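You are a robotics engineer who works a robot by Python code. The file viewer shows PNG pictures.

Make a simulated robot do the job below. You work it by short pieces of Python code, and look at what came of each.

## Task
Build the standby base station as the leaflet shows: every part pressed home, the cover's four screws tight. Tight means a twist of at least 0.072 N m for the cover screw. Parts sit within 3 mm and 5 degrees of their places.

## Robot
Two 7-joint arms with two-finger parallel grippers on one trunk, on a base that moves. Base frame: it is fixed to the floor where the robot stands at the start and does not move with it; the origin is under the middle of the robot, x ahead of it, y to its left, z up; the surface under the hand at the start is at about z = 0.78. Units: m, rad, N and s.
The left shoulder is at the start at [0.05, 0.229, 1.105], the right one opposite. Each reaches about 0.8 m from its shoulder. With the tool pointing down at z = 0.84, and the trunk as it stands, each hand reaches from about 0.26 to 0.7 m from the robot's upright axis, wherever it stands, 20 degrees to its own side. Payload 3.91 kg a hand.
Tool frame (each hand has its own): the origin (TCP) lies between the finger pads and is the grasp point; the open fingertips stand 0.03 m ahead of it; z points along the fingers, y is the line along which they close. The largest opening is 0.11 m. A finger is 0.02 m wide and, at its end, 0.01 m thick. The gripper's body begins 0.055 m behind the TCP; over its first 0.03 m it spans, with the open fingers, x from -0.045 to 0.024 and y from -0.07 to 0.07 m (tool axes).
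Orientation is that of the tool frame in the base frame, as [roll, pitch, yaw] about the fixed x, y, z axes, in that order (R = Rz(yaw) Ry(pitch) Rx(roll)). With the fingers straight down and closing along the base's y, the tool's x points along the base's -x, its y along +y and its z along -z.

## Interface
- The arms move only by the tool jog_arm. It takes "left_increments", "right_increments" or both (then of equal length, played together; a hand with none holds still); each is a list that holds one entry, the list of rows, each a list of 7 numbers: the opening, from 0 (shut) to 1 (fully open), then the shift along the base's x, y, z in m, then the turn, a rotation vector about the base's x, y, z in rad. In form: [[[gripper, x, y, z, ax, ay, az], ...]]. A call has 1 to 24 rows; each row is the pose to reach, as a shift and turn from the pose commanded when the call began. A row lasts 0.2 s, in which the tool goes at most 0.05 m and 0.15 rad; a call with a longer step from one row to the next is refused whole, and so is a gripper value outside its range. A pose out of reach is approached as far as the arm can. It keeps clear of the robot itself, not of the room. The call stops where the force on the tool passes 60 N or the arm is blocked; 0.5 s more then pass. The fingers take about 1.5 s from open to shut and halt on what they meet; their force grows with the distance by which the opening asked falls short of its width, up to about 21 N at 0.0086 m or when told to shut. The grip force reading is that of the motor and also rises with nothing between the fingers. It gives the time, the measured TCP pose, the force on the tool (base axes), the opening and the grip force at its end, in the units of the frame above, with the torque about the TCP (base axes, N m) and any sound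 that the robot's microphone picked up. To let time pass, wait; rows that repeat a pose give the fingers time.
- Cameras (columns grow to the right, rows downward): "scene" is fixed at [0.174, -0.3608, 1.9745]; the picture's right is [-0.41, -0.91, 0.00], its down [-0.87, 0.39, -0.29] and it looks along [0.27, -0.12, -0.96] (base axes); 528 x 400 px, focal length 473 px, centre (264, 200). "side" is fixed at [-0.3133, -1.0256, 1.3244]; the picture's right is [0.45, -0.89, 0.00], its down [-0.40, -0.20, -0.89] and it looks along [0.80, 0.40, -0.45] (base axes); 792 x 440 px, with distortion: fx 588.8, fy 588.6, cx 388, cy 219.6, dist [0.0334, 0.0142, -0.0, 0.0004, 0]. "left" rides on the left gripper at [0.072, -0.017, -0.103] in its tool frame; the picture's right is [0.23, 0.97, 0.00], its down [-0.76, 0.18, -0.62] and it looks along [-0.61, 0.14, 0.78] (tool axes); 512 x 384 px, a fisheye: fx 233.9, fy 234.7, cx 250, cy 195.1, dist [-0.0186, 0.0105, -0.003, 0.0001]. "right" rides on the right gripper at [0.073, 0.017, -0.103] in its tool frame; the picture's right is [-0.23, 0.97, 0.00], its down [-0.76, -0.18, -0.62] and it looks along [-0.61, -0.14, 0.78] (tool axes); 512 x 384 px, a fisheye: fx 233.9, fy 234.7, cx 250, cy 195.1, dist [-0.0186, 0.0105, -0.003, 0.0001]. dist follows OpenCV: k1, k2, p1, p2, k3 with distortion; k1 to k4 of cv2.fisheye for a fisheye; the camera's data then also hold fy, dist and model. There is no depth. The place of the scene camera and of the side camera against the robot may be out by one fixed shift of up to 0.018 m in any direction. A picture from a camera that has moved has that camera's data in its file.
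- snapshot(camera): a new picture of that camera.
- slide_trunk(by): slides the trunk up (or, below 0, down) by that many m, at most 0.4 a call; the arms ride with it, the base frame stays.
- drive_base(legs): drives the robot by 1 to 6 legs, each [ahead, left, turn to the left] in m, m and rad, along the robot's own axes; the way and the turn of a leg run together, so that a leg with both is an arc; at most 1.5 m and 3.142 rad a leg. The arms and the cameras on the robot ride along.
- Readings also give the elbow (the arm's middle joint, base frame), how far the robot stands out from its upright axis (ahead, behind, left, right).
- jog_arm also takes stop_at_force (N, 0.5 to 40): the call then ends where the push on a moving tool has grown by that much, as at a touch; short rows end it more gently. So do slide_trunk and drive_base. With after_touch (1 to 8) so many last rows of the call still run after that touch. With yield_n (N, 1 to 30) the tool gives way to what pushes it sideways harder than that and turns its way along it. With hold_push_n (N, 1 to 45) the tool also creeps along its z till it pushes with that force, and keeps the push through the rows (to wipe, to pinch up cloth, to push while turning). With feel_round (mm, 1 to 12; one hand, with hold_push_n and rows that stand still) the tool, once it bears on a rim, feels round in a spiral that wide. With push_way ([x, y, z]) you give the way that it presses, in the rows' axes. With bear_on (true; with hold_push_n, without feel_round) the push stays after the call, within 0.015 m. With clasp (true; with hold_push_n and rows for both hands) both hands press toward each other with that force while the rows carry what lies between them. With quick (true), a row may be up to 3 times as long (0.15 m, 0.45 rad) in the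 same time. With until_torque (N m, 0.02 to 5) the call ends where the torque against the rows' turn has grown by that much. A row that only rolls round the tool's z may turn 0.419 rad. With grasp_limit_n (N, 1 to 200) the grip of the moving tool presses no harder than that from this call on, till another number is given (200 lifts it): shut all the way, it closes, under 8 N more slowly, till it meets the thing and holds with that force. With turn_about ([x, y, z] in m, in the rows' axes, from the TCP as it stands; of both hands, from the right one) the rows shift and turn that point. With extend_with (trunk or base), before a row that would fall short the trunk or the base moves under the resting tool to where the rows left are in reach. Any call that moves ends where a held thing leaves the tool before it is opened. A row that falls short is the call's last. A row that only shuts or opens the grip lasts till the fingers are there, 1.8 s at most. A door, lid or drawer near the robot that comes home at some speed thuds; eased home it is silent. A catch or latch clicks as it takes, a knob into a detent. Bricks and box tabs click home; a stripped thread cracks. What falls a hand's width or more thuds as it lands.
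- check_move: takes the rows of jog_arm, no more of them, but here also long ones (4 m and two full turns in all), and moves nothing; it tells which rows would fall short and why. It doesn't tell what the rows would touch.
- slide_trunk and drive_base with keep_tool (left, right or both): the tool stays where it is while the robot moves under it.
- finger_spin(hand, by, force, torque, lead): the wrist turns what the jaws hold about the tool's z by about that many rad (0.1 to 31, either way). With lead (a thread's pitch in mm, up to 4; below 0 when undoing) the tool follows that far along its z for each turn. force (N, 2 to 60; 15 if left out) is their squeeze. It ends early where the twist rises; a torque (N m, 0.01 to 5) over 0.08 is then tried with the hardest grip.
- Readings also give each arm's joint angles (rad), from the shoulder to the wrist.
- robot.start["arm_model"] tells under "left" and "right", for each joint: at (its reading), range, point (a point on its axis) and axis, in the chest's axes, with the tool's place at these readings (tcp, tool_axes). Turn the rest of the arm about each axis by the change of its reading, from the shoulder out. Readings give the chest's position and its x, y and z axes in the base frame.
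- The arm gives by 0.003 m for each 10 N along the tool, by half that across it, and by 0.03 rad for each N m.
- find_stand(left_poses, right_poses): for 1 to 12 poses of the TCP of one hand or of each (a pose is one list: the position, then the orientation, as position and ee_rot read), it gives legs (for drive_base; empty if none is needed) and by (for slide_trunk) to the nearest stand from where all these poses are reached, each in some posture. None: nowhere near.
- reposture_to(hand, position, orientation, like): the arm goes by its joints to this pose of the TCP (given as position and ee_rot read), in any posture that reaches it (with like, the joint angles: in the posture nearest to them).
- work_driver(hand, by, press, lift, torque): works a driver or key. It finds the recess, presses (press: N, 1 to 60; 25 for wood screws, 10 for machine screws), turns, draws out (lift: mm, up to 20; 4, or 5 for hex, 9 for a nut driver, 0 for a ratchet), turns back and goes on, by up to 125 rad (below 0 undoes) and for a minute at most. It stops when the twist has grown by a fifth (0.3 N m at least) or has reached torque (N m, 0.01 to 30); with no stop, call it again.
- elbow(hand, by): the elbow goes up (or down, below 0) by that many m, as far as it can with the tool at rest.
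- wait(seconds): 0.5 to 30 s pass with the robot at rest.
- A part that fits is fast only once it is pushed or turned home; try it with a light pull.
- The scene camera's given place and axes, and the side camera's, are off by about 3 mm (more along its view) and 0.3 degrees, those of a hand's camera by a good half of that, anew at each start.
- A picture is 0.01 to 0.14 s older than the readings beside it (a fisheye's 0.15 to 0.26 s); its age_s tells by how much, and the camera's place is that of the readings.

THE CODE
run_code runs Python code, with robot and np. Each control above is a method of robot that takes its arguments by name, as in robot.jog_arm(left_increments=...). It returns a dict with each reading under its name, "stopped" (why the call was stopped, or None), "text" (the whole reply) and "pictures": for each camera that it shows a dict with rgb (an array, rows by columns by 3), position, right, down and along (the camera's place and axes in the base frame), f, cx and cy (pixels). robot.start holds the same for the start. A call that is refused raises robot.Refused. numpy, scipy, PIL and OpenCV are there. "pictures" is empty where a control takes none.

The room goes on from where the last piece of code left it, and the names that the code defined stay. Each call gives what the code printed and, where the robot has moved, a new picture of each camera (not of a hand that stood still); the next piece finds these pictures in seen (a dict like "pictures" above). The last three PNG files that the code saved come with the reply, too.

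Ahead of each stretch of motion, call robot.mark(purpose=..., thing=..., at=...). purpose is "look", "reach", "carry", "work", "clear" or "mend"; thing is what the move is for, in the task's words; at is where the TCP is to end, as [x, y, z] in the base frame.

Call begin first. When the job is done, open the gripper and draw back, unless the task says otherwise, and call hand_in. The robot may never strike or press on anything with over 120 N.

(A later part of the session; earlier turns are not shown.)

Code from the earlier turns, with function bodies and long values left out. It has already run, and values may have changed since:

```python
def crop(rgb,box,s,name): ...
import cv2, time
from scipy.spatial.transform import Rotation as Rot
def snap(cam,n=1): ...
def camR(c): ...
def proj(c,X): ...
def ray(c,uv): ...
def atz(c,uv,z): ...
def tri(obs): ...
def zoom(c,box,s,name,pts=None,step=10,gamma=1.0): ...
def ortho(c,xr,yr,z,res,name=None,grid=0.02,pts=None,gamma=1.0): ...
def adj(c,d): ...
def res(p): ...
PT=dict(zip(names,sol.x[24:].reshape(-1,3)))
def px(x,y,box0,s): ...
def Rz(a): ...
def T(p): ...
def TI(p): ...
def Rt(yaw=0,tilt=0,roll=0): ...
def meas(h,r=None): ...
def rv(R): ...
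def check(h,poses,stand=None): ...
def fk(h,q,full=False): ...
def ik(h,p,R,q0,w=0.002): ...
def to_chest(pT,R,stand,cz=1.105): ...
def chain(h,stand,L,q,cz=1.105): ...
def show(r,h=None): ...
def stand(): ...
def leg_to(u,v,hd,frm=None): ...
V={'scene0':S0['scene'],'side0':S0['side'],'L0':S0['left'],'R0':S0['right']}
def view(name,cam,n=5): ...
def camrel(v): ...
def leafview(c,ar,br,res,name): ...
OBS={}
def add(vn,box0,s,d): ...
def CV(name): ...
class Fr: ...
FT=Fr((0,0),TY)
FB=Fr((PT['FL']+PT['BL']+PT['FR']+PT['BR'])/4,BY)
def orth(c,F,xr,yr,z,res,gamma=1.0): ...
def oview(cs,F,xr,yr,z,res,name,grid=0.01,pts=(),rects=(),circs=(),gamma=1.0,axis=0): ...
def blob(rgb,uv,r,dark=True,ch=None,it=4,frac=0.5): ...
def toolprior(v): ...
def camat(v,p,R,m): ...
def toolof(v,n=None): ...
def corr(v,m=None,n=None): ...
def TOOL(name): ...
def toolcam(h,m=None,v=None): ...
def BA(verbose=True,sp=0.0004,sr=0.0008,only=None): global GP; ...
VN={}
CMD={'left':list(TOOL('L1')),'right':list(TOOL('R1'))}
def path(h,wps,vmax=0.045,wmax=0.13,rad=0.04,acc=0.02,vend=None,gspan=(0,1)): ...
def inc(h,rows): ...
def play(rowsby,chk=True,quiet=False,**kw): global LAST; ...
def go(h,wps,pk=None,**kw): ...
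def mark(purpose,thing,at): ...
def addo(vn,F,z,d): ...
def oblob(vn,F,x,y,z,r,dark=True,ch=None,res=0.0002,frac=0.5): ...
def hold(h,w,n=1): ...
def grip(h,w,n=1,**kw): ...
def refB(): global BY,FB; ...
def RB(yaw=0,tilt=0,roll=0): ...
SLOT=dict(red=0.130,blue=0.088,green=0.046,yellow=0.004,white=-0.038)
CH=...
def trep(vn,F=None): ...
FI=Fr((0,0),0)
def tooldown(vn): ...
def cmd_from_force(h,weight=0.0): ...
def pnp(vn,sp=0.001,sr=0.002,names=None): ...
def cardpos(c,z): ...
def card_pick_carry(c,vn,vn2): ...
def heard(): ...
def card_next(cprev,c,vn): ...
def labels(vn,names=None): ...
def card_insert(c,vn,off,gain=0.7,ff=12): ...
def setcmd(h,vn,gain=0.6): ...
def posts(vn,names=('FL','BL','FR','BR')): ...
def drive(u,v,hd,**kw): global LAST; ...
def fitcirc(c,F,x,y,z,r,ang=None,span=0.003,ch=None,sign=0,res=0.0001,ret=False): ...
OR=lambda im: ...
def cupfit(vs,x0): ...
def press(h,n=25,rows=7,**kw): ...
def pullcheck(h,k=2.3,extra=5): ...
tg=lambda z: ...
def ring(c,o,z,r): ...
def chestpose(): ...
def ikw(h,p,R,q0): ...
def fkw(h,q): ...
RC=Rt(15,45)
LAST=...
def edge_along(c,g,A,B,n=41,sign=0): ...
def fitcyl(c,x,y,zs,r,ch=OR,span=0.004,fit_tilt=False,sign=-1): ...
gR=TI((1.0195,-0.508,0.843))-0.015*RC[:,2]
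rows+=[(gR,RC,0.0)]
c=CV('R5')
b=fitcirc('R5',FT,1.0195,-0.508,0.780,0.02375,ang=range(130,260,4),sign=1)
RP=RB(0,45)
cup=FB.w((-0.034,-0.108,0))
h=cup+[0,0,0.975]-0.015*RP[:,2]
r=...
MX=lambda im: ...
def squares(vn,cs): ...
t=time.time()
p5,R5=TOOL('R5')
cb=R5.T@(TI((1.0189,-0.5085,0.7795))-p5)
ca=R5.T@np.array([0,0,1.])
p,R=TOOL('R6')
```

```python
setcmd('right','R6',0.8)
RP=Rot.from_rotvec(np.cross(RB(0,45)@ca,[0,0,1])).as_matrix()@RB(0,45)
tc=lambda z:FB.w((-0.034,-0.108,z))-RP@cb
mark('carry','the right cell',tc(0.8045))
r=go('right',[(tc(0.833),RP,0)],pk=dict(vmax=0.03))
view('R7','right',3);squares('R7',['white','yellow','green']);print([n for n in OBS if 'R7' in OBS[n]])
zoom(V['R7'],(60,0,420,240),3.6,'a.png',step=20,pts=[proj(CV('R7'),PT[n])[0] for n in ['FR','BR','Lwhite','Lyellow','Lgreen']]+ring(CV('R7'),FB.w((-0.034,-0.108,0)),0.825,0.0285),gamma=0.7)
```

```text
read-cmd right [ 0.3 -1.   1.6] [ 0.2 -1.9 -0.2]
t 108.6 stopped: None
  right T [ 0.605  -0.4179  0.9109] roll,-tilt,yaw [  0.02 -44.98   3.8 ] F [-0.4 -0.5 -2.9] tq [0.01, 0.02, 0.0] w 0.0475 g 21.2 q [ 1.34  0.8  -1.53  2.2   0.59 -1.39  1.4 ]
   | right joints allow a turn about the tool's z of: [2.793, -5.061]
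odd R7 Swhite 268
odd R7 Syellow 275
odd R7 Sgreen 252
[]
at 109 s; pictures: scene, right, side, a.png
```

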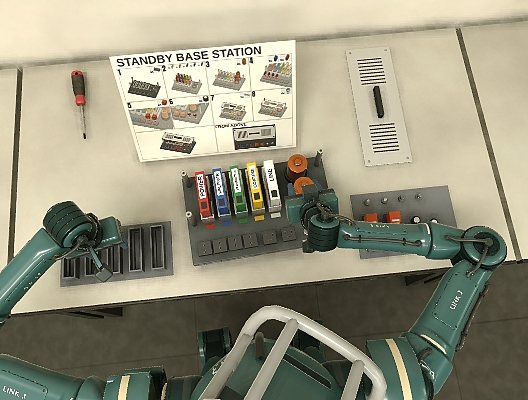

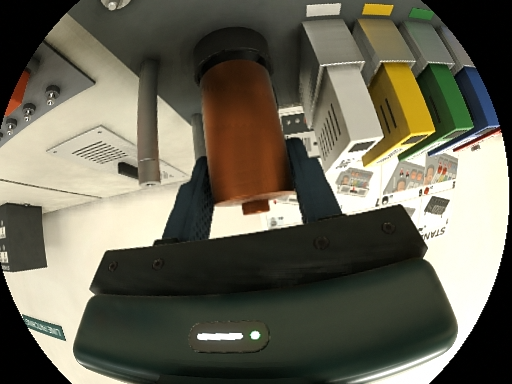

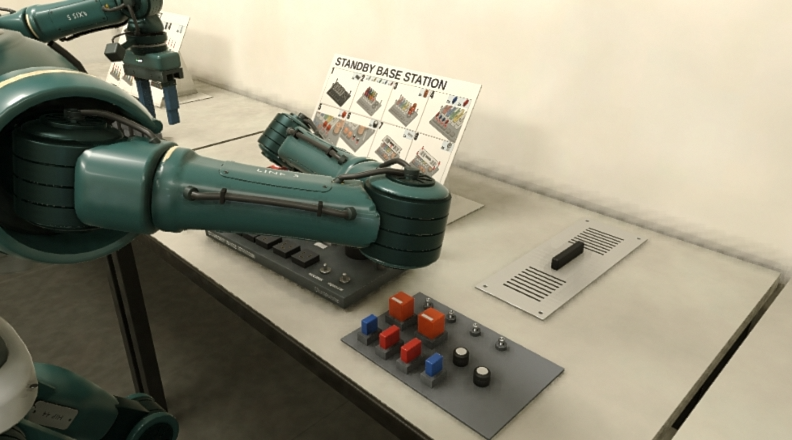

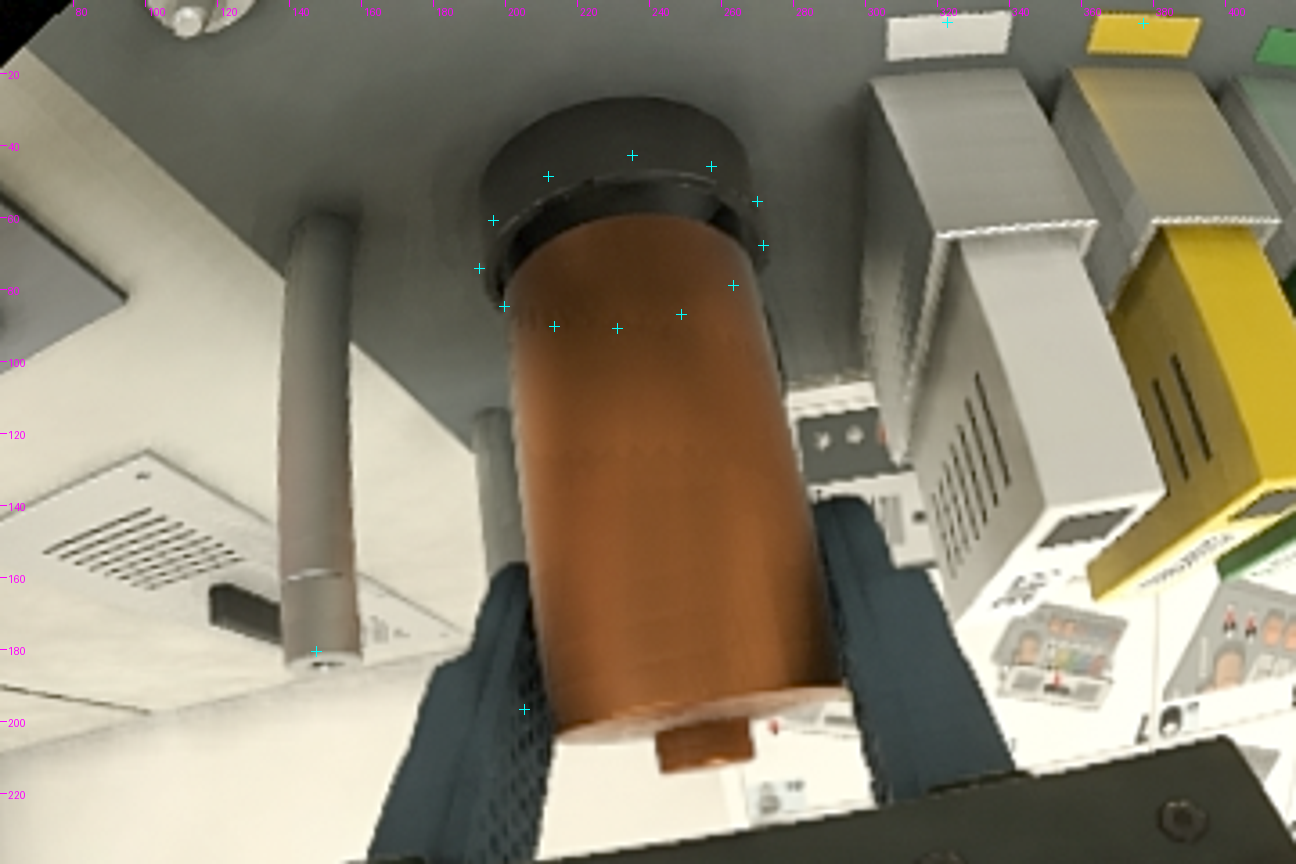

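```python
add('R7',(60,0),3.6,dict(FR=(322,663),Lwhite=(949,36),Lyellow=(1144,35),Swhite=(1087,527)))
pnp('R7',sp=0.0015);labels('R7',['Lwhite','Lyellow']);pnp('R7',sp=0.0015);trep('R7')
p,R=TOOL('R7');e=FB.l(p+R@cb);print('cell bottom',e,'axis',FB.R.T@R@ca)
if np.hypot(e[0]+0.034,e[1]+0.108)<0.004:
    setcmd('right','R7',0.9)
    r=go('right',[(tc(0.829),RP,0),(tc(0.808),RP,0)],pk=dict(vmax=0.005,rad=0.002),stop_at_force=8)
    p,R=meas('right');e=FB.l(p+R@cb);print('cell bottom',e)
    if e[2]<0.814:
        mark('work','press the right cell home',tc(0.8045))
        s=press('right',16,6,push_way=[0,0,-1]);p,R=meas('right');print('cell bottom',FB.l(p+R@cb))
        view('R8','right',3);zoom(V['R8'],(60,0,420,240),3.6,'a.png',step=20,gamma=0.7)
```

```text
R7 pnp 4 pts rms px 0.36 shift T [-1.7 -0.2 -1.6] [1.2 1.7 1.5]
R7 pnp 4 pts rms px 0.35 shift T [-1.6 -0.2 -1.6] [0.8 0.9 1.2]
R7 tool [-0.0448 -0.1083  0.9098] [  0.   -44.92   0.1 ]
cell bottom [-0.03407 -0.10855  0.83353] axis [-0.00084  0.0002   1.     ]
  read-cmd right [1.8 0.2 2.1] [ -2.1 -10.   -4.1]
t 110.2 stopped: None
  right T [ 0.6065 -0.4167  0.8864] roll,-tilt,yaw [ -0.21 -45.44   3.74] F [ 2.7  0.  -1.2] tq [-0.08, -0.21, -0.02] w 0.0475 g 21.0 q [ 1.31  0.79 -1.59  2.18  0.52 -1.35  1.44]
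   | right joints allow a turn about the tool's z of: [2.793, -5.061]
cell bottom [-0.03141 -0.10814  0.81024]
t 111.5 stopped: None
  right T [ 0.6055 -0.4168  0.8827] roll,-tilt,yaw [ -0.21 -45.84   3.86] F [ 3.4 -1.3 14.4] tq [-0.07, 0.04, -0.04] w 0.0475 g 21.0 q [ 1.29  0.79 -1.59  2.17  0.49 -1.34  1.44]
   | right joints allow a turn about the tool's z of: [2.793, -5.236]
cell bottom [-0.03189 -0.10817  0.80662]
at 112 s; pictures: scene, right, side, a.png
```

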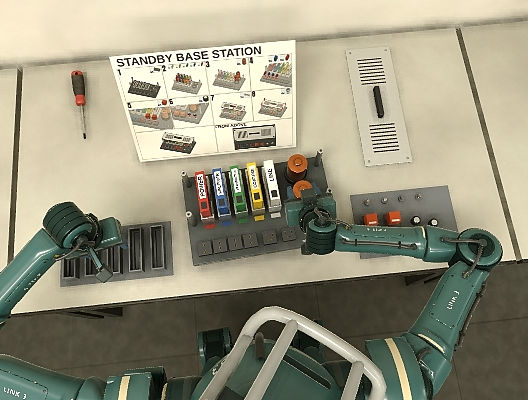

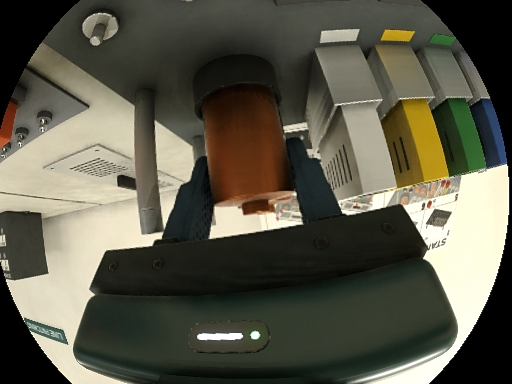

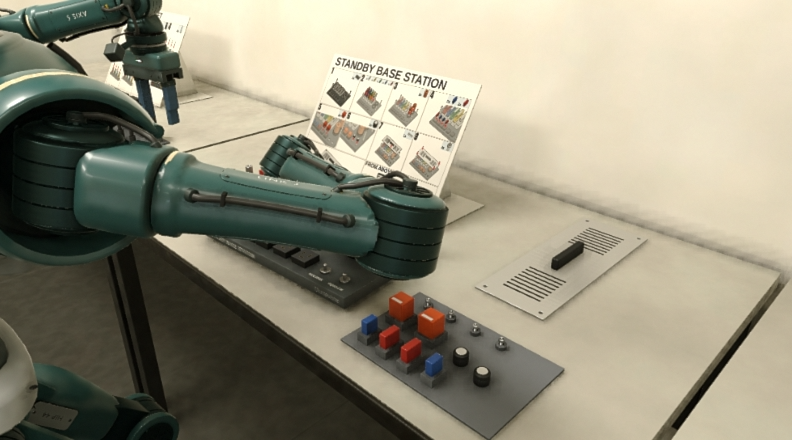

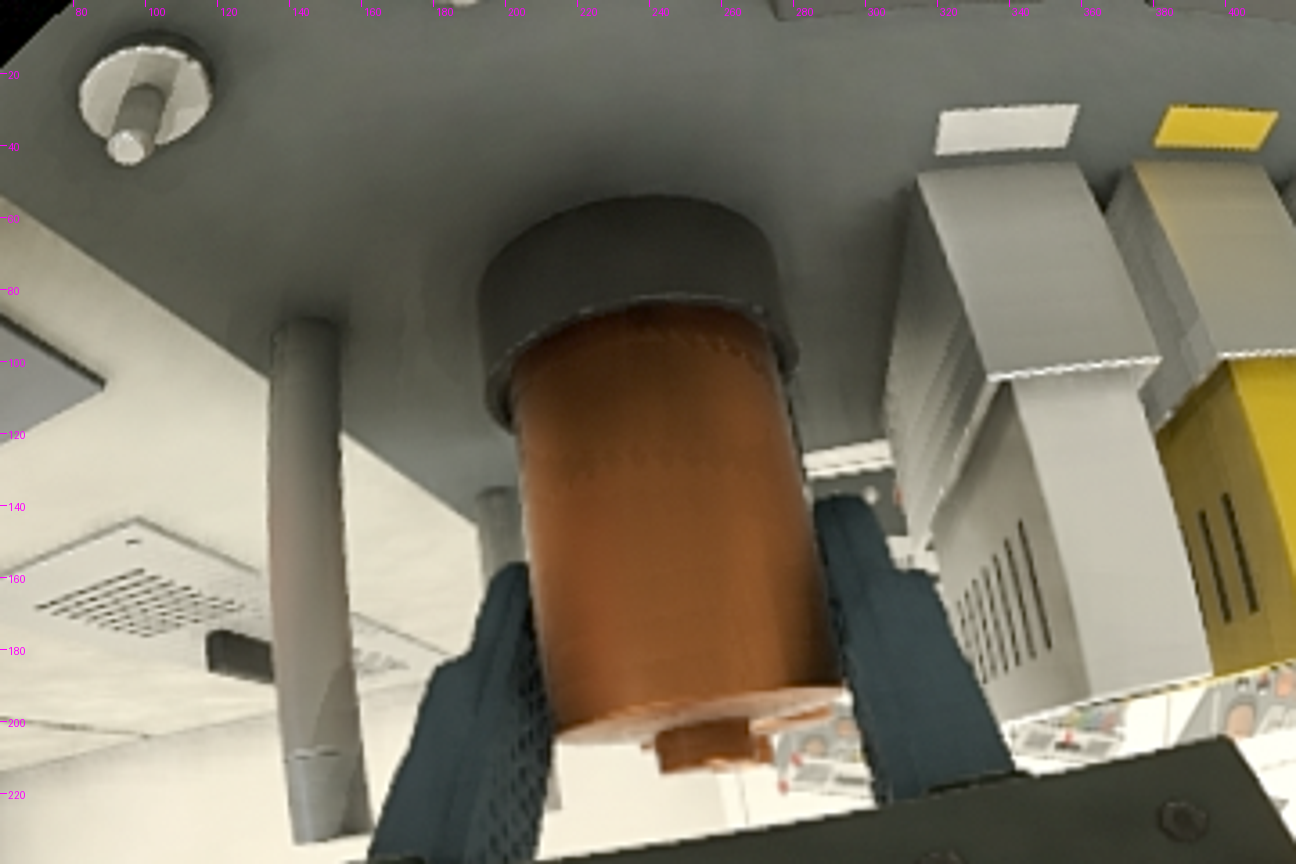

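```python
oview(['R1','scene0'],FT,(0.455,0.625),(-0.79,-0.555),0.812,0.00035,'a.png',axis=1)
sd=CV('side0');r1=CV('R1');sc=CV('scene0')
pairs={'fb1':((197,193),(800,168)),'fr1':((292,254),(677,180)),'fr2':((403,320),(549,200)),'fb2':((520,394),(413,224)),'ry1':((358,86),(820,357)),'ry2':((506,168),(642,381)),
'sc1':((492,97),(789,483)),'sc2':((606,157),(668,505)),'sc3':((726,222),(538,529)),'sc4':((859,293),(411,552))}
for n,(a,b) in pairs.items():
    x,e=tri([(sd,px(*a,(330,280),5)),(r1,px(*b,(180,30),5))]);PT[n]=x;print(n,np.round(T(x),4),np.round(e,4))
for n in ['knob1','knob2','fl1','fl2','F1f','F1b','F2f','F2b','F3f','F3b','F4f','F4b','R1f','R1l','R1r','R2f','R2l','R2r']: print(n,np.round(T(PT[n]),4),np.round(FB.l(PT[n]),4))
```

```text
fb1 [ 0.4788 -0.5807  0.8173] [0.0009 0.0009]
fr1 [ 0.4779 -0.6197  0.8176] [0.0013 0.0013]
fr2 [ 0.4787 -0.6591  0.8171] [0.0006 0.0006]
fb2 [ 0.4784 -0.6998  0.8165] [0.0004 0.0004]
ry1 [ 0.5384 -0.5848  0.8268] [0.0004 0.0004]
ry2 [ 0.5374 -0.6428  0.8277] [0.0002 0.0002]
sc1 [ 0.5931 -0.5897  0.7988] [0.0006 0.0006]
sc2 [ 0.5939 -0.6342  0.7985] [0.0004 0.0004]
sc3 [ 0.5929 -0.6802  0.7998] [0.0005 0.0005]
sc4 [ 0.593  -0.7251  0.799 ] [0.0003 0.0003]
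knob1 [ 0.5308 -0.7029  0.7994] [-0.1374 -0.3882  0.7994]
knob2 [ 0.5193 -0.7462  0.8003] [-0.1518 -0.4306  0.8003]
fl1 [ 0.5293 -0.4224  0.8082] [-0.1202 -0.1082  0.8082]
fl2 [ 0.5323 -0.4664  0.8084] [-0.1201 -0.1523  0.8084]
F1f [ 0.5039 -0.1648  0.8164] [-0.1283  0.1505  0.8164]
F1b [ 0.5207 -0.1638  0.8168] [-0.1115  0.1504  0.8168]
F2f [ 0.5088 -0.2028  0.8161] [-0.1259  0.1123  0.8161]
F2b [ 0.5215 -0.202   0.8171] [-0.1133  0.1122  0.8171]
F3f [ 0.5111 -0.2407  0.8167] [-0.1262  0.0743  0.8167]
F3b [ 0.5236 -0.24    0.8172] [-0.1137  0.0742  0.8172]
F4f [ 0.5115 -0.2791  0.8169] [-0.1284  0.036   0.8169]
F4b [ 0.5284 -0.2781  0.8173] [-0.1114  0.0359  0.8173]
R1f [ 0.5146 -0.327   0.8194] [-0.1285 -0.0121  0.8194]
R1l [ 0.5259 -0.3183  0.8182] [-0.1166 -0.0041  0.8182]
R1r [ 0.5269 -0.3346  0.8191] [-0.1167 -0.0204  0.8191]
R2f [ 0.5183 -0.3749  0.8192] [-0.128  -0.0601  0.8192]
R2l [ 0.5283 -0.366   0.8212] [-0.1174 -0.0519  0.8212]
R2r [ 0.5304 -0.3823  0.8195] [-0.1164 -0.0683  0.8195]
at 112 s; pictures: a.png
```

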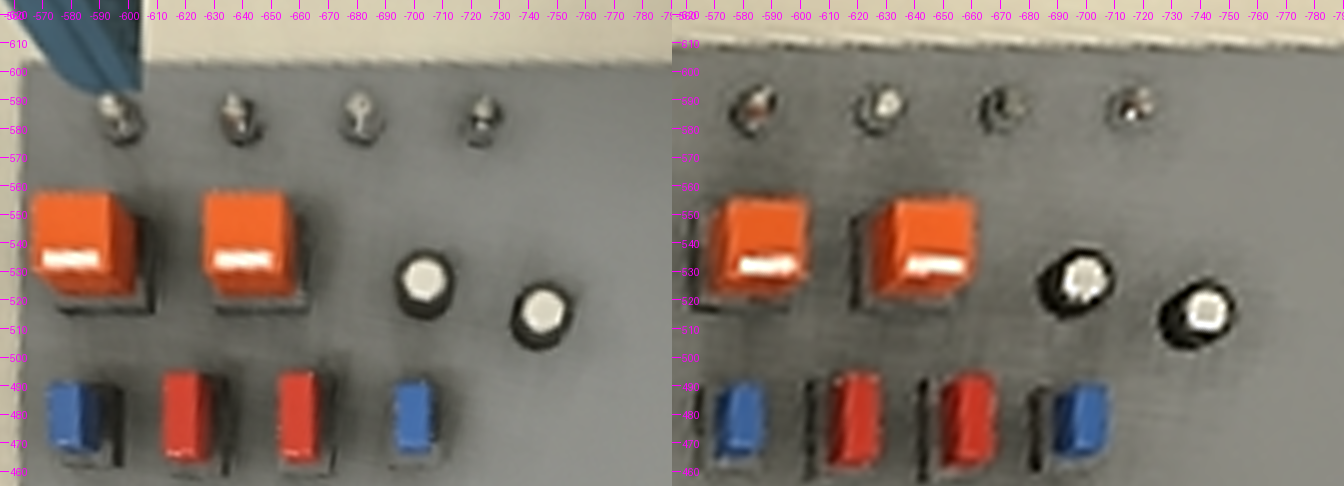

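```python
p,R=CMD['right']
mark('clear','the right cell',p-0.07*R[:,2])
play({'right':[(p+[0,0,0.003],R,0),(p+[0,0,0.005],R,0),(p+[0,0,0.005],R,0.06)]},chk=False,quiet=True);show(LAST,'right')
CMD['right']=list(meas('right'));p=CMD['right'][0]
FU={'fb1':(0.4785,-0.580),'fr1':(0.4785,-0.620),'fr2':(0.4785,-0.660),'fb2':(0.4785,-0.700)}
mark('reach','the first blue fuse',TI((*FU['fb1'],0.832)))
r=go('right',[(p-0.075*R[:,2]+[0,0,0.005],RP,0.06),(TI((0.485,-0.565,0.93)),Rt(0,5),0.03),(TI((*FU['fb1'],0.862)),Rt(),0.028)],pk=dict(rad=[0.02,0.035]))
view('R9','right',4)
oview(['R9'],FT,(0.455,0.56),(-0.72,-0.555),0.817,0.00013,'a.png',pts=list(FU.values()))
```

```text
t 112.4 stopped: None
  right T [ 0.6047 -0.4155  0.8788] roll,-tilt,yaw [ -0.15 -44.75   3.8 ] F [-0.3 -0.1 -0.2] tq [0.02, 0.03, 0.02] w 0.0594 g 0.1 q [ 1.3   0.79 -1.59  2.17  0.52 -1.35  1.44]
   | right joints allow a turn about the tool's z of: [2.793, -5.236]
  read-cmd right [-0.9 -1.2  1.8] [ 2.6 -1.   1.3]
t 115.0 stopped: None
  right T [ 0.4776 -0.5812  0.8638] roll,-tilt,yaw [ 0.15 -0.06  0.08] F [-0.2  0.   0.8] tq [0.01, -0.01, -0.02] w 0.029 g 0.0 q [ 1.32  1.29 -1.49  2.18  1.43 -1.48  0.89]
   | right joints allow a turn about the tool's z of: [2.094, -3.84]
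at 115 s; pictures: scene, right, side, a.png
```

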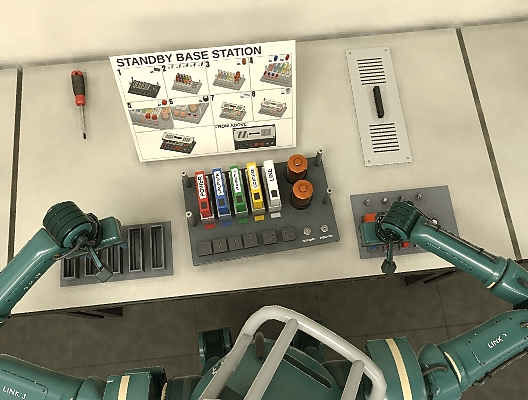

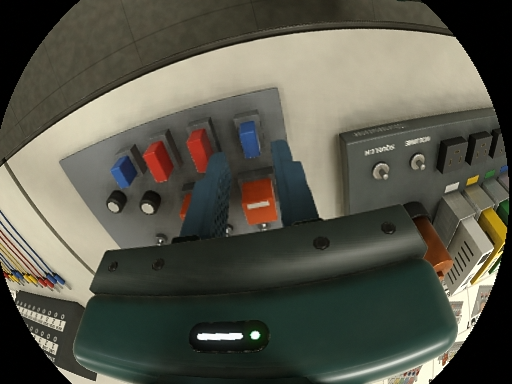

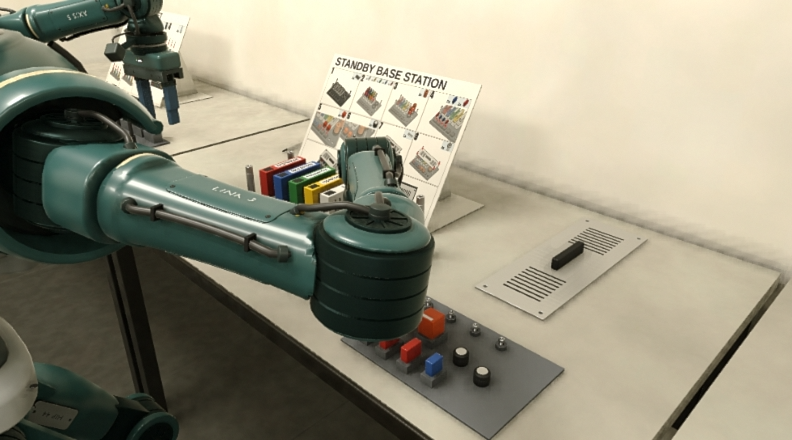

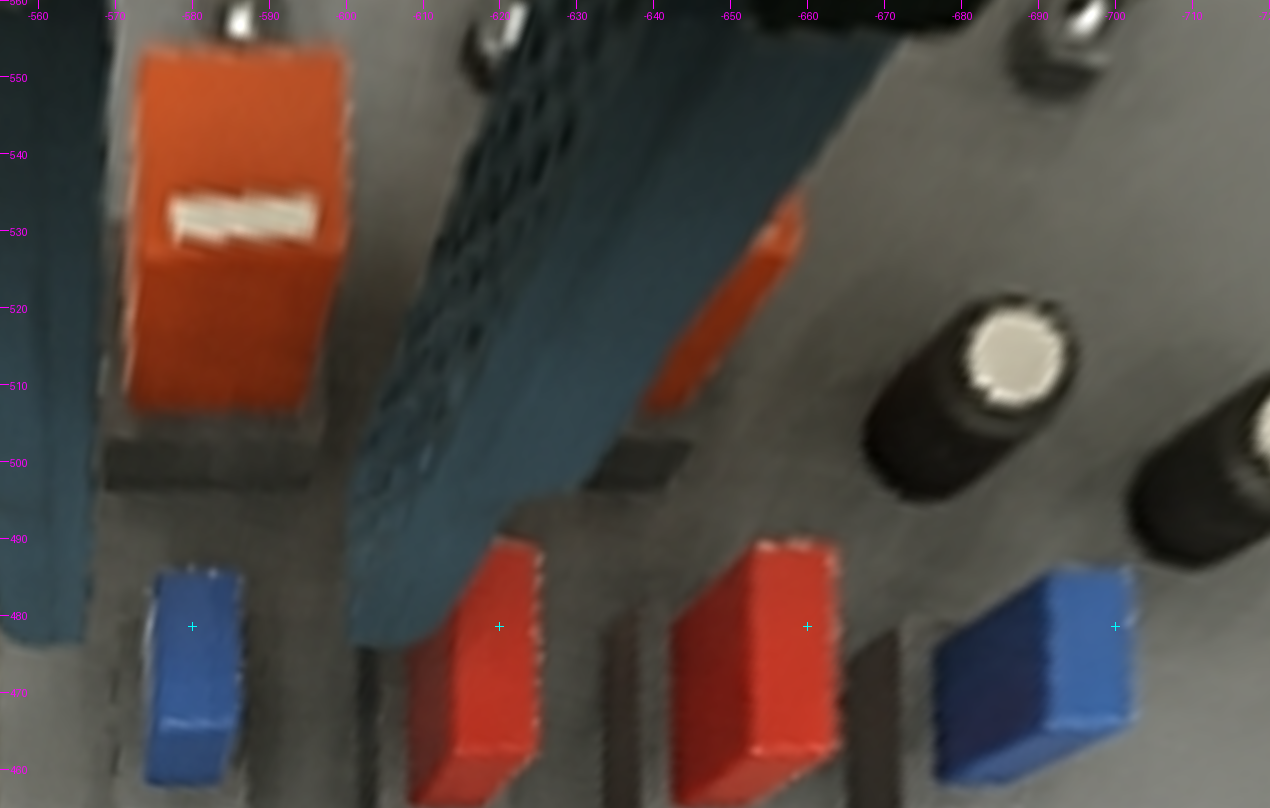

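```python
for n,(a,b) in pairs.items(): OBS[n]={'side0':px(*a,(330,280),5),'R1':px(*b,(180,30),5)}
addo('R9',FT,0.817,dict(fb1=(0.4758,-0.5806),fr1=(0.4762,-0.6199),fr2=(0.4761,-0.6584),fb2=(0.476,-0.697),ry1=(0.5402,-0.5865)))
WH=lambda im:im.mean(2)
for k in ['R9','R1']:
    for n in ['knob1','knob2']:
        q=T(PT[n]);x,y,a=oblob(k,FT,q[0],q[1],q[2],0.011,dark=False);addo(k,FT,q[2],{n:(x,y)});print(k,n,a*1e6)
labels('R9',['Lwhite','Lyellow'])
zoom(V['R9'],(40,70,500,260),3,'a.png',step=20,pts=[proj(CV('R9'),PT[n])[0] for n in ['fl1','fl2','trayFL','trayFR','R2f','R2l','R2r']],gamma=0.7)
oview(['R9'],FB,(-0.145,-0.095),(-0.175,-0.035),0.8083,0.00012,'b.png',pts=[FB.l(PT[n]) for n in ['fl1','fl2']],gamma=0.7)
```

```text
R9 knob1 144.72
R9 knob2 147.52
R1 knob1 163.92000000000002
R1 knob2 165.8
odd R9 Lyellow 233
at 115 s; pictures: a.png, b.png
```

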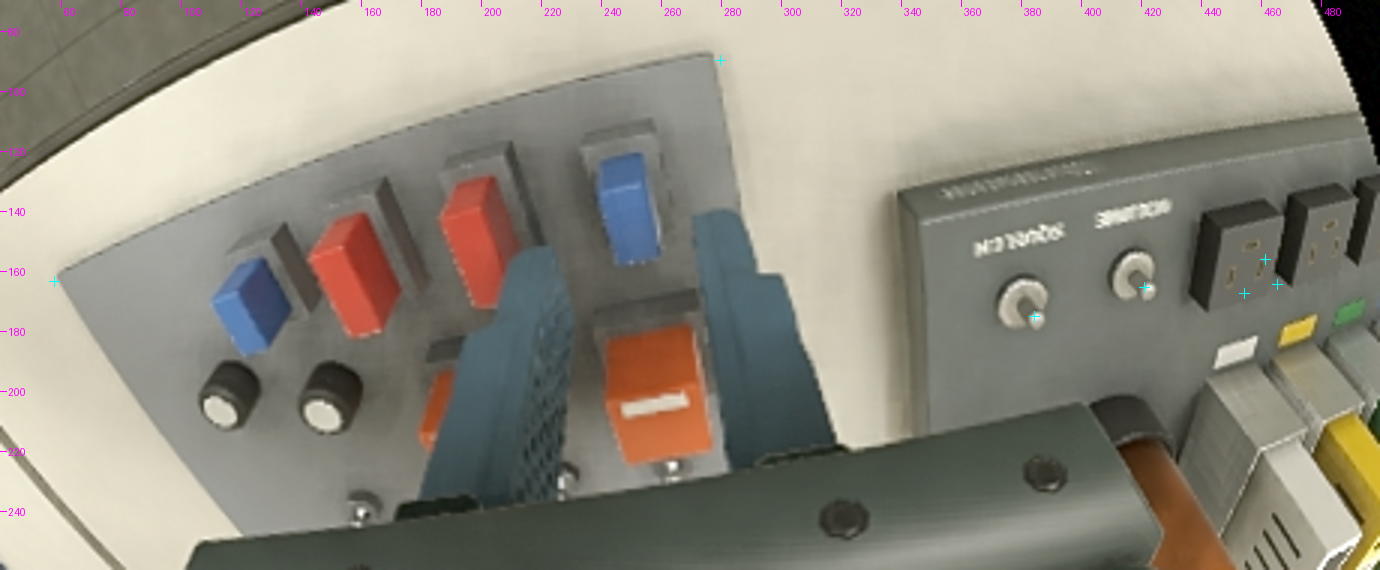

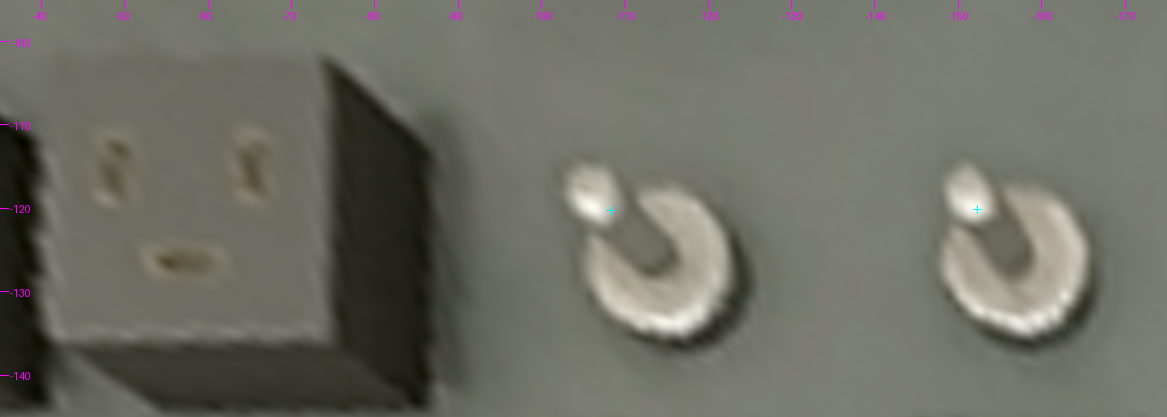

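```python
addo('R9',FB,0.8083,dict(fl1=(-0.1263,-0.1141),fl2=(-0.1263,-0.1568),R2f=(-0.1263,-0.0571),R2l=(-0.1153,-0.0487),R2r=(-0.1148,-0.0654)))
add('R9',(40,70),3,dict(trayFL=(712,54),trayFR=(57,274),Lwhite=(1236,352),Lyellow=(1298,331),Lgreen=(1350,312)))
BA(sp=0.002,sr=0.0015);refB()
for n in ['fb1','fr1','fr2','fb2','ry1','ry2','knob1','knob2','trayFL','trayFR','trayBL','trayBR']: print(n,np.round(T(PT[n]),4))
trep('R9',FT);print(T(CMD['right'][0]))
for k in V:
    if k in VN:
        v=V[k];h=v['cam'];c=np.array(v['read']['chest position']);A=np.array(v['read']['chest axes']).T;pf=c+A@fk(h,np.array(v['read'][h+'_joint angles']))[0]
        print(k,'vis-read',np.round(T(TOOL(k)[0]-meas(h,v['read'])[0])*1000,1),'vis-fk',np.round(T(TOOL(k)[0]-pf)*1000,1),'chest z',c[2])
```

```text
scene [ 1.95  8.31  7.07 -2.01 -1.05  5.97] +- [2.81 3.33 2.28 2.85 2.35 1.16]
side [-1.01 14.31  0.34 -0.16  0.67 -1.24] +- [1.7  2.23 2.46 2.09 1.48 1.56]
left [-0.68  1.09  0.39 -1.06  1.61 -1.2 ] +- [0.82 0.5  0.84 1.16 1.8  1.15]
right [ 1.98  0.55 -1.39 -1.12 -1.26 -0.27] +- [0.83 0.56 0.83 1.19 1.78 1.13]
gripper screws [ 0.02168 -0.06369  0.04703  0.0258 ] [ 0.1  0.  -0.  -0.1 -0.   0.   0.   0.1] [ 0.1  0.2 -0.1  0.1 -0.1 -0.3  0.1  0.1]
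L0 rms 0.17 [-0.78  0.63  0.13  0.48  0.23  0.24] []
L1 rms 0.14 [ 0.27  1.25  0.19 -0.42  0.41  1.27] []
L10 rms 0.08 [ 0.96 -1.08 -1.57 -1.63 -0.35  0.67] []
L11 rms 0.03 [-0.57  0.69 -1.45  0.08 -0.04  0.14] []
L12 rms 0.08 [ 0.96  0.05  2.06  0.44 -0.83 -1.28] []
L13 rms 0.01 [ 0.39 -0.21  0.85 -0.09 -0.    0.08] []
L14 rms 0.05 [0.45 0.64 2.84 0.03 0.11 0.21] []
L17 rms 0.12 [-1.29 -0.22 -0.83 -0.02  0.1   0.97] []
L2 rms 0.04 [-0.4  -0.16 -2.05  0.19 -0.09 -0.17] []
L20 rms 0.05 [ 1.    0.14 -1.36  0.12 -0.06  0.17] []
L3 rms 0.05 [ 0.36 -0.03 -0.23 -0.03  0.    0.46] []
L4 rms 0.13 [ 0.41 -1.48  1.1   0.28  0.41 -1.01] []
L5 rms 0.07 [ 0.56 -0.32 -1.15 -0.06  0.38 -0.24] []
L6 rms 0.06 [-0.59 -1.36  1.26 -0.21  0.1  -0.38] []
L7 rms 0.10 [-0.83  0.14  2.9   1.11  0.41 -0.2 ] []
L8 rms 0.10 [-1.    1.56 -0.3  -0.22  0.09 -0.59] []
L9 rms 0.05 [-0.36  0.17  0.25  0.08 -0.1   0.19] []
R0 rms 0.26 [ 0.28 -0.46 -1.1   0.06 -0.1   0.64] [('knob1', [-0.6, 0.9]), ('sWfl', [-1.1, -0.2])]
R1 rms 0.22 [-0.3   0.24 -0.81 -0.91  1.03  0.47] [('fb1', [0.8, -0.0])]
R6 rms 0.18 [ 0.66 -0.75 -2.82 -0.64 -0.44  0.12] []
R7 rms 0.19 [-1.41 -0.09 -2.    0.65  0.39  0.34] []
R9 rms 0.19 [ 1.57  0.68  4.69  1.16 -1.53 -1.73] []
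scene0 rms 0.20  []
scene1 rms 0.17  []
scene3 rms 0.14  []
side0 rms 0.29  [('sWfr', [-1.0, 0.1]), ('fr1', [1.2, -0.2])]
B 3.830029311864268 [ 0.64251 -0.30651  0.     ]
fb1 [ 0.4801 -0.5799  0.8166]
fr1 [ 0.4794 -0.62    0.8178]
fr2 [ 0.4794 -0.6596  0.8176]
fb2 [ 0.4795 -0.7     0.8167]
ry1 [ 0.5389 -0.5848  0.8259]
ry2 [ 0.5379 -0.6431  0.8278]
knob1 [ 0.5312 -0.7033  0.7999]
knob2 [ 0.5198 -0.7464  0.8003]
trayFL [ 0.4503 -0.5499  0.7804]
trayFR [ 0.4499 -0.8094  0.7806]
trayBL [ 0.6194 -0.5499  0.7819]
trayBR [ 0.618  -0.8097  0.7824]
R9 tool [ 0.4794 -0.5801  0.8677] [ 0.28 -0.11 -0.  ]
[ 0.4785 -0.58    0.862 ]
L0 vis-read [-0.8 -0.2 -0.4] vis-fk [0.4 1.5 0.8] chest z 1.1043
R0 vis-read [ 0.6 -0.8 -0.1] vis-fk [ 1.6 -0.1  0.9] chest z 1.1043
L1 vis-read [0.1 1.1 0.5] vis-fk [0.6 1.  0.3] chest z 1.1051
R1 vis-read [-0.3 -1.1  0.1] vis-fk [ 1.8 -0.4 -0.3] chest z 1.1051
L2 vis-read [-0.  -0.3 -1.8] vis-fk [-0.3  1.9 -0.9] chest z 1.1057
L3 vis-read [ 0.6 -0.1  0.1] vis-fk [ 0.   1.9 -0.5] chest z 1.1057
L4 vis-read [ 1.1 -0.8  0.7] vis-fk [0.7 0.6 1.1] chest z 1.1054
L5 vis-read [ 1.2 -0.8 -0.9] vis-fk [ 0.4  1.  -1.1] chest z 1.1055
L6 vis-read [ 0.1 -1.6  1.2] vis-fk [ 0.4 -0.6  1.3] chest z 1.1058
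L7 vis-read [-0.8 -0.1  3.1] vis-fk [ 0.5 -0.5  4.3] chest z 1.1043
L8 vis-read [-1.3  1.6 -0.2] vis-fk [-0.6  1.1 -1.6] chest z 1.1055
L9 vis-read [-0.5 -0.3  0.3] vis-fk [0.2 1.1 1.1] chest z 1.1028
L10 vis-read [ 1.9 -1.2 -1.9] vis-fk [ 0.2  1.  -2.7] chest z 1.1027
L11 vis-read [-0.9  0.4 -0.6] vis-fk [-0.5  0.2 -1. ] chest z 1.1039
L12 vis-read [ 0.5 -0.   2.1] vis-fk [ 0.9 -1.1  1.9] chest z 1.1022
L13 vis-read [ 0.3 -0.5  1.4] vis-fk [-0.6  0.5  1.3] chest z 1.103
L14 vis-read [0.8 1.6 3.2] vis-fk [0.8 1.6 2.2] chest z 1.1025
L17 vis-read [-0.8 -0.2 -1. ] vis-fk [-0.8 -0.7 -0.5] chest z 1.1074
R6 vis-read [ 2.1 -1.4 -2.3] vis-fk [ 1.5 -1.4 -2.5] chest z 1.1056
L20 vis-read [ 1.   0.8 -2.2] vis-fk [ 1.1  0.  -1.8] chest z 1.1056
R7 vis-read [-0.2  0.1 -1.5] vis-fk [-0.3 -2.  -2.2] chest z 1.1056
R9 vis-read [1.8 1.1 3.9] vis-fk [1.1 1.  4.9] chest z 1.1064
at 115 s; pictures: none, as the robot has not moved
```

```python
print(V['R9']['age_s'])
LAST=robot.wait(seconds=0.5);show(LAST,'right')
view('R10','right',4);print(V['R10']['age_s'])
a=V['R9']['rgb'].mean(2).astype(np.float32);b=V['R10']['rgb'].mean(2).astype(np.float32)
for box in [(350,140,440,190),(100,110,200,200),(235,105,270,165)]:
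    s=(slice(box[1],box[3]),slice(box[0],box[2]));print(cv2.phaseCorrelate(a[s].copy(),b[s].copy(),cv2.createHanningWindow(a[s].shape[::-1],cv2.CV_32F)))
```

```text
0.237
t 115.5 stopped: None
  right T [ 0.4776 -0.5811  0.8641] roll,-tilt,yaw [ 0.15 -0.17  0.08] F [-0.4  0.2  1.3] tq [0.02, 0.0, -0.02] w 0.029 g 0.0 q [ 1.33  1.29 -1.49  2.18  1.43 -1.48  0.89]
0.213
((4.476494406559802, 4.329891129854367), 0.9181490678787232)
((-0.37616455534939064, 3.9607325243220544), 0.7897181439929538)
((2.715494631674508, 3.3505509214488534), 0.3841049490151582)
at 115 s; pictures: scene, side
```

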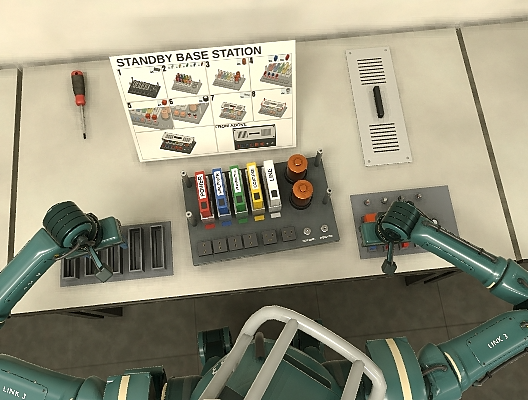

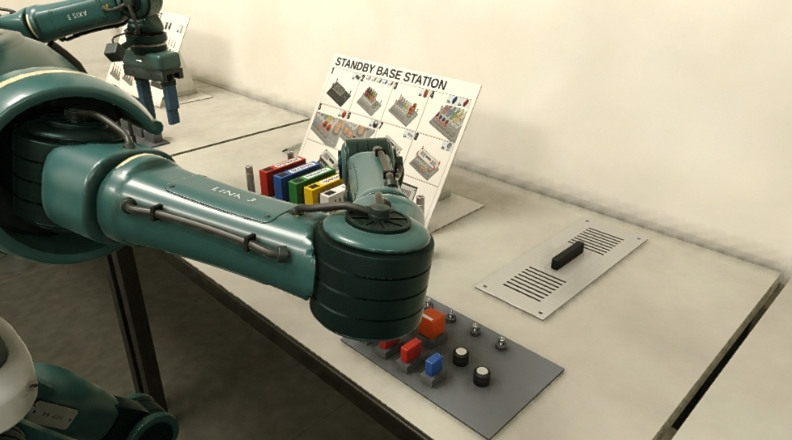

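```python
def patch(c,X,half,res):
    n=int(round(half/res));o=np.arange(-n,n+1)*res;A,B=np.meshgrid(-o,-o,indexing='ij')
    W=X+np.stack([A.ravel(),B.ravel(),0*A.ravel()],1)@FT.R.T;uv=proj(c,W).astype(np.float32)
    ok=(uv[:,0].min()>1)&(uv[:,1].min()>1)&(uv[:,0].max()<c['rgb'].shape[1]-2)&(uv[:,1].max()<c['rgb'].shape[0]-2)
    return cv2.remap(c['rgb'].astype(np.float32),uv[:,0].reshape(A.shape),uv[:,1].reshape(A.shape),cv2.INTER_CUBIC),ok
def track(vn,n,ref,half=0.008,srch=0.004,res=0.0002,thr=0.8):
    c=CV(vn);cr=CV(ref);Xr=atz(cr,OBS[n][ref],PT[n][2])
    t,ok1=patch(cr,Xr,half,res);im,ok2=patch(c,PT[n],half+srch,res)
    if not ok1 or not patch(c,PT[n],half,res)[1]: return None
    m=cv2.matchTemplate(im,t,cv2.TM_CCOEFF_NORMED);i,j=np.unravel_index(m.argmax(),m.shape)
    if m.max()<thr or i in(0,m.shape[0]-1) or j in(0,m.shape[1]-1): return None
    di=0.5*(m[i-1,j]-m[i+1,j])/(m[i-1,j]-2*m[i,j]+m[i+1,j]);dj=0.5*(m[i,j-1]-m[i,j+1])/(m[i,j-1]-2*m[i,j]+m[i,j+1]);k=(m.shape[0]-1)/2
    X=PT[n]+FT.R@np.array([-(i+di-k)*res,-(j+dj-k)*res,0]);OBS[n][vn]=tuple(proj(c,X)[0]);return round(float(m.max()),2)
HALF=dict(fl1=0.011,fl2=0.011,Lwhite=0.014,Lyellow=0.014,Lgreen=0.014,Lblue=0.014,Lred=0.014,fb1=0.012,fb2=0.012,fr1=0.015,fr2=0.015,knob1=0.009,knob2=0.009,ry1=0.016,ry2=0.016)
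def fix(vn,ref,names=None,thr=0.85,**kw):
    out={}
    for n in names or [n for n in OBS if ref in OBS[n] and n in PT]:
        if ref in OBS[n]: out[n]=track(vn,n,ref,HALF.get(n,0.006),thr=thr)
    print(out);pnp(vn,**kw)
fix('R10','R9');trep('R10',FT)
```

```text
{'Lgreen': None, 'Lyellow': None, 'Lwhite': 0.99, 'trayFL': 0.97, 'trayFR': 0.99, 'knob1': 0.98, 'knob2': 0.97, 'fl2': 0.92, 'fl1': 0.95, 'R2f': 0.86, 'R2l': None, 'R2r': None, 'fb1': 0.94, 'fr1': 0.97, 'fr2': 0.99, 'fb2': 0.99, 'ry1': 0.92}
R10 pnp 13 pts rms px 0.44 shift T [ 0.4 -0.6 -2.3] [ 1.2  0.9 -1.1]
R10 tool [ 0.4785 -0.5816  0.8611] [ 0.26 -0.07  0.03]
at 115 s; pictures: none, as the robot has not moved
```

```python
def settle(rows,n=2): return rows+[rows[-1]]*n
setcmd('right','R10',0.7)
pg=TI((0.4796,-0.580,0.832))
mark('reach','the first blue fuse',pg)
rows=path('right',[(pg,Rt(),0.022)],vmax=0.03);rows+=[(pg,Rt(),0.0)]
r=play({'right':rows})
view('R11','right',4);fix('R11','R10',names=['Lwhite','trayFL','trayFR','knob1','knob2','fl1','fl2','fr2','fb2']);trep('R11',FT)
oview([tooldown('R11')],FI,(-0.045,0.025),(-0.03,0.03),-0.015,0.00008,'a.png',rects=[(0,0,0.021,0.011)],gamma=0.7,grid=0.005)
```

```text
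read-cmd right [-0.4  2.2 -0.1] [-1.6 -2.   0.3]
t 116.9 stopped: None
  right T [ 0.4792 -0.5778  0.8319] roll,-tilt,yaw [-0.09 -0.11  0.02] F [0.7 0.8 0.3] tq [-0.01, -0.01, 0.02] w 0.0111 g 21.0 q [ 1.26  1.26 -1.52  2.16  1.35 -1.42  0.9 ]
   | right joints allow a turn about the tool's z of: [2.094, -3.84]
{'Lwhite': None, 'trayFL': 0.98, 'trayFR': 0.99, 'knob1': 0.98, 'knob2': 0.96, 'fl1': None, 'fl2': None, 'fr2': 0.95, 'fb2': 0.94}
R11 pnp 6 pts rms px 0.22 shift T [-0.6 -0.7 -1.5] [0.  1.8 2.5]
R11 tool [ 0.4798 -0.5797  0.8315] [-0.13 -0.07  0.16]
at 117 s; pictures: scene, right, side, a.png
```

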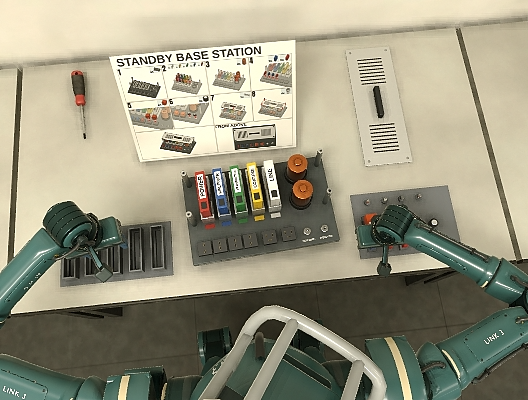

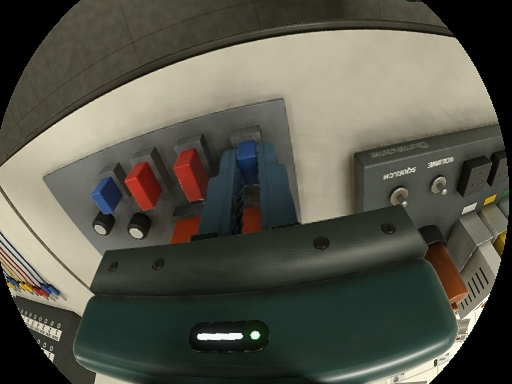

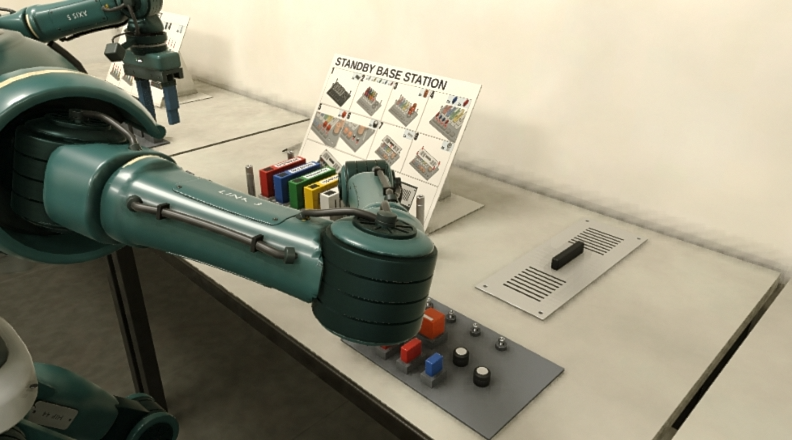

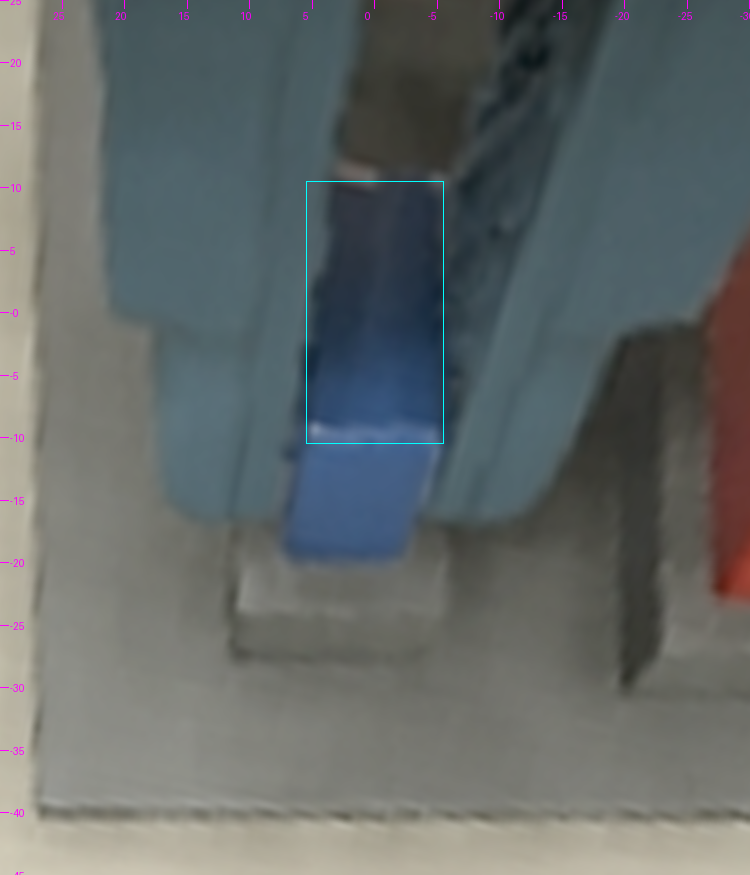

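```python
SOCK=dict(F1=0.1503,F2=0.1122,F3=0.0742,F4=0.036)
ph=FB.w((-0.1205,SOCK['F2'],0.873))
mark('carry','the first blue fuse',FB.w((-0.1205,SOCK['F2'],0.854)))
p=CMD['right'][0]
r=play({'right':settle(path('right',[(p+[0,0,0.06],Rt(),0),(ph+[0,0,0.02],RB(),0),(ph,RB(),0)],rad=[0.03,0.01]))})
view('R12','right',4)
print(labels('R12'));squares('R12',list(SLOT))
oview(['R12'],FB,(-0.15,-0.05),(-0.03,0.18),0.8168,0.00016,'a.png',pts=[FB.l(PT[n]) for n in PT if n[0] in 'FR' and len(n)==3],gamma=0.7)
```

```text
read-cmd right [-0.7  2.8  0.1] [-0.7  1.  -2.5]
t 119.8 stopped: None
  right T [ 0.5141 -0.1998  0.8731] roll,-tilt,yaw [-0.03  0.06  3.69] F [ 0.3 -0.   0. ] tq [-0.01, 0.03, 0.01] w 0.011 g 20.5 q [ 1.42  0.03 -1.54  1.57  1.42 -1.6   1.46]
   | right joints allow a turn about the tool's z of: [1.571, -4.363]
odd R12 Lred 61
odd R12 Lblue 457
odd R12 Lgreen 235
{'Lyellow': (np.float64(-0.06321604203674969), np.float64(0.0028172112918518886)), 'Lwhite': (np.float64(-0.06324549460374654), np.float64(-0.03939802845073516))}
odd R12 Sred 295
odd R12 Sblue 28
odd R12 Sgreen 166
odd R12 Syellow 104
odd R12 Swhite 243
at 120 s; pictures: scene, right, side, a.png
```

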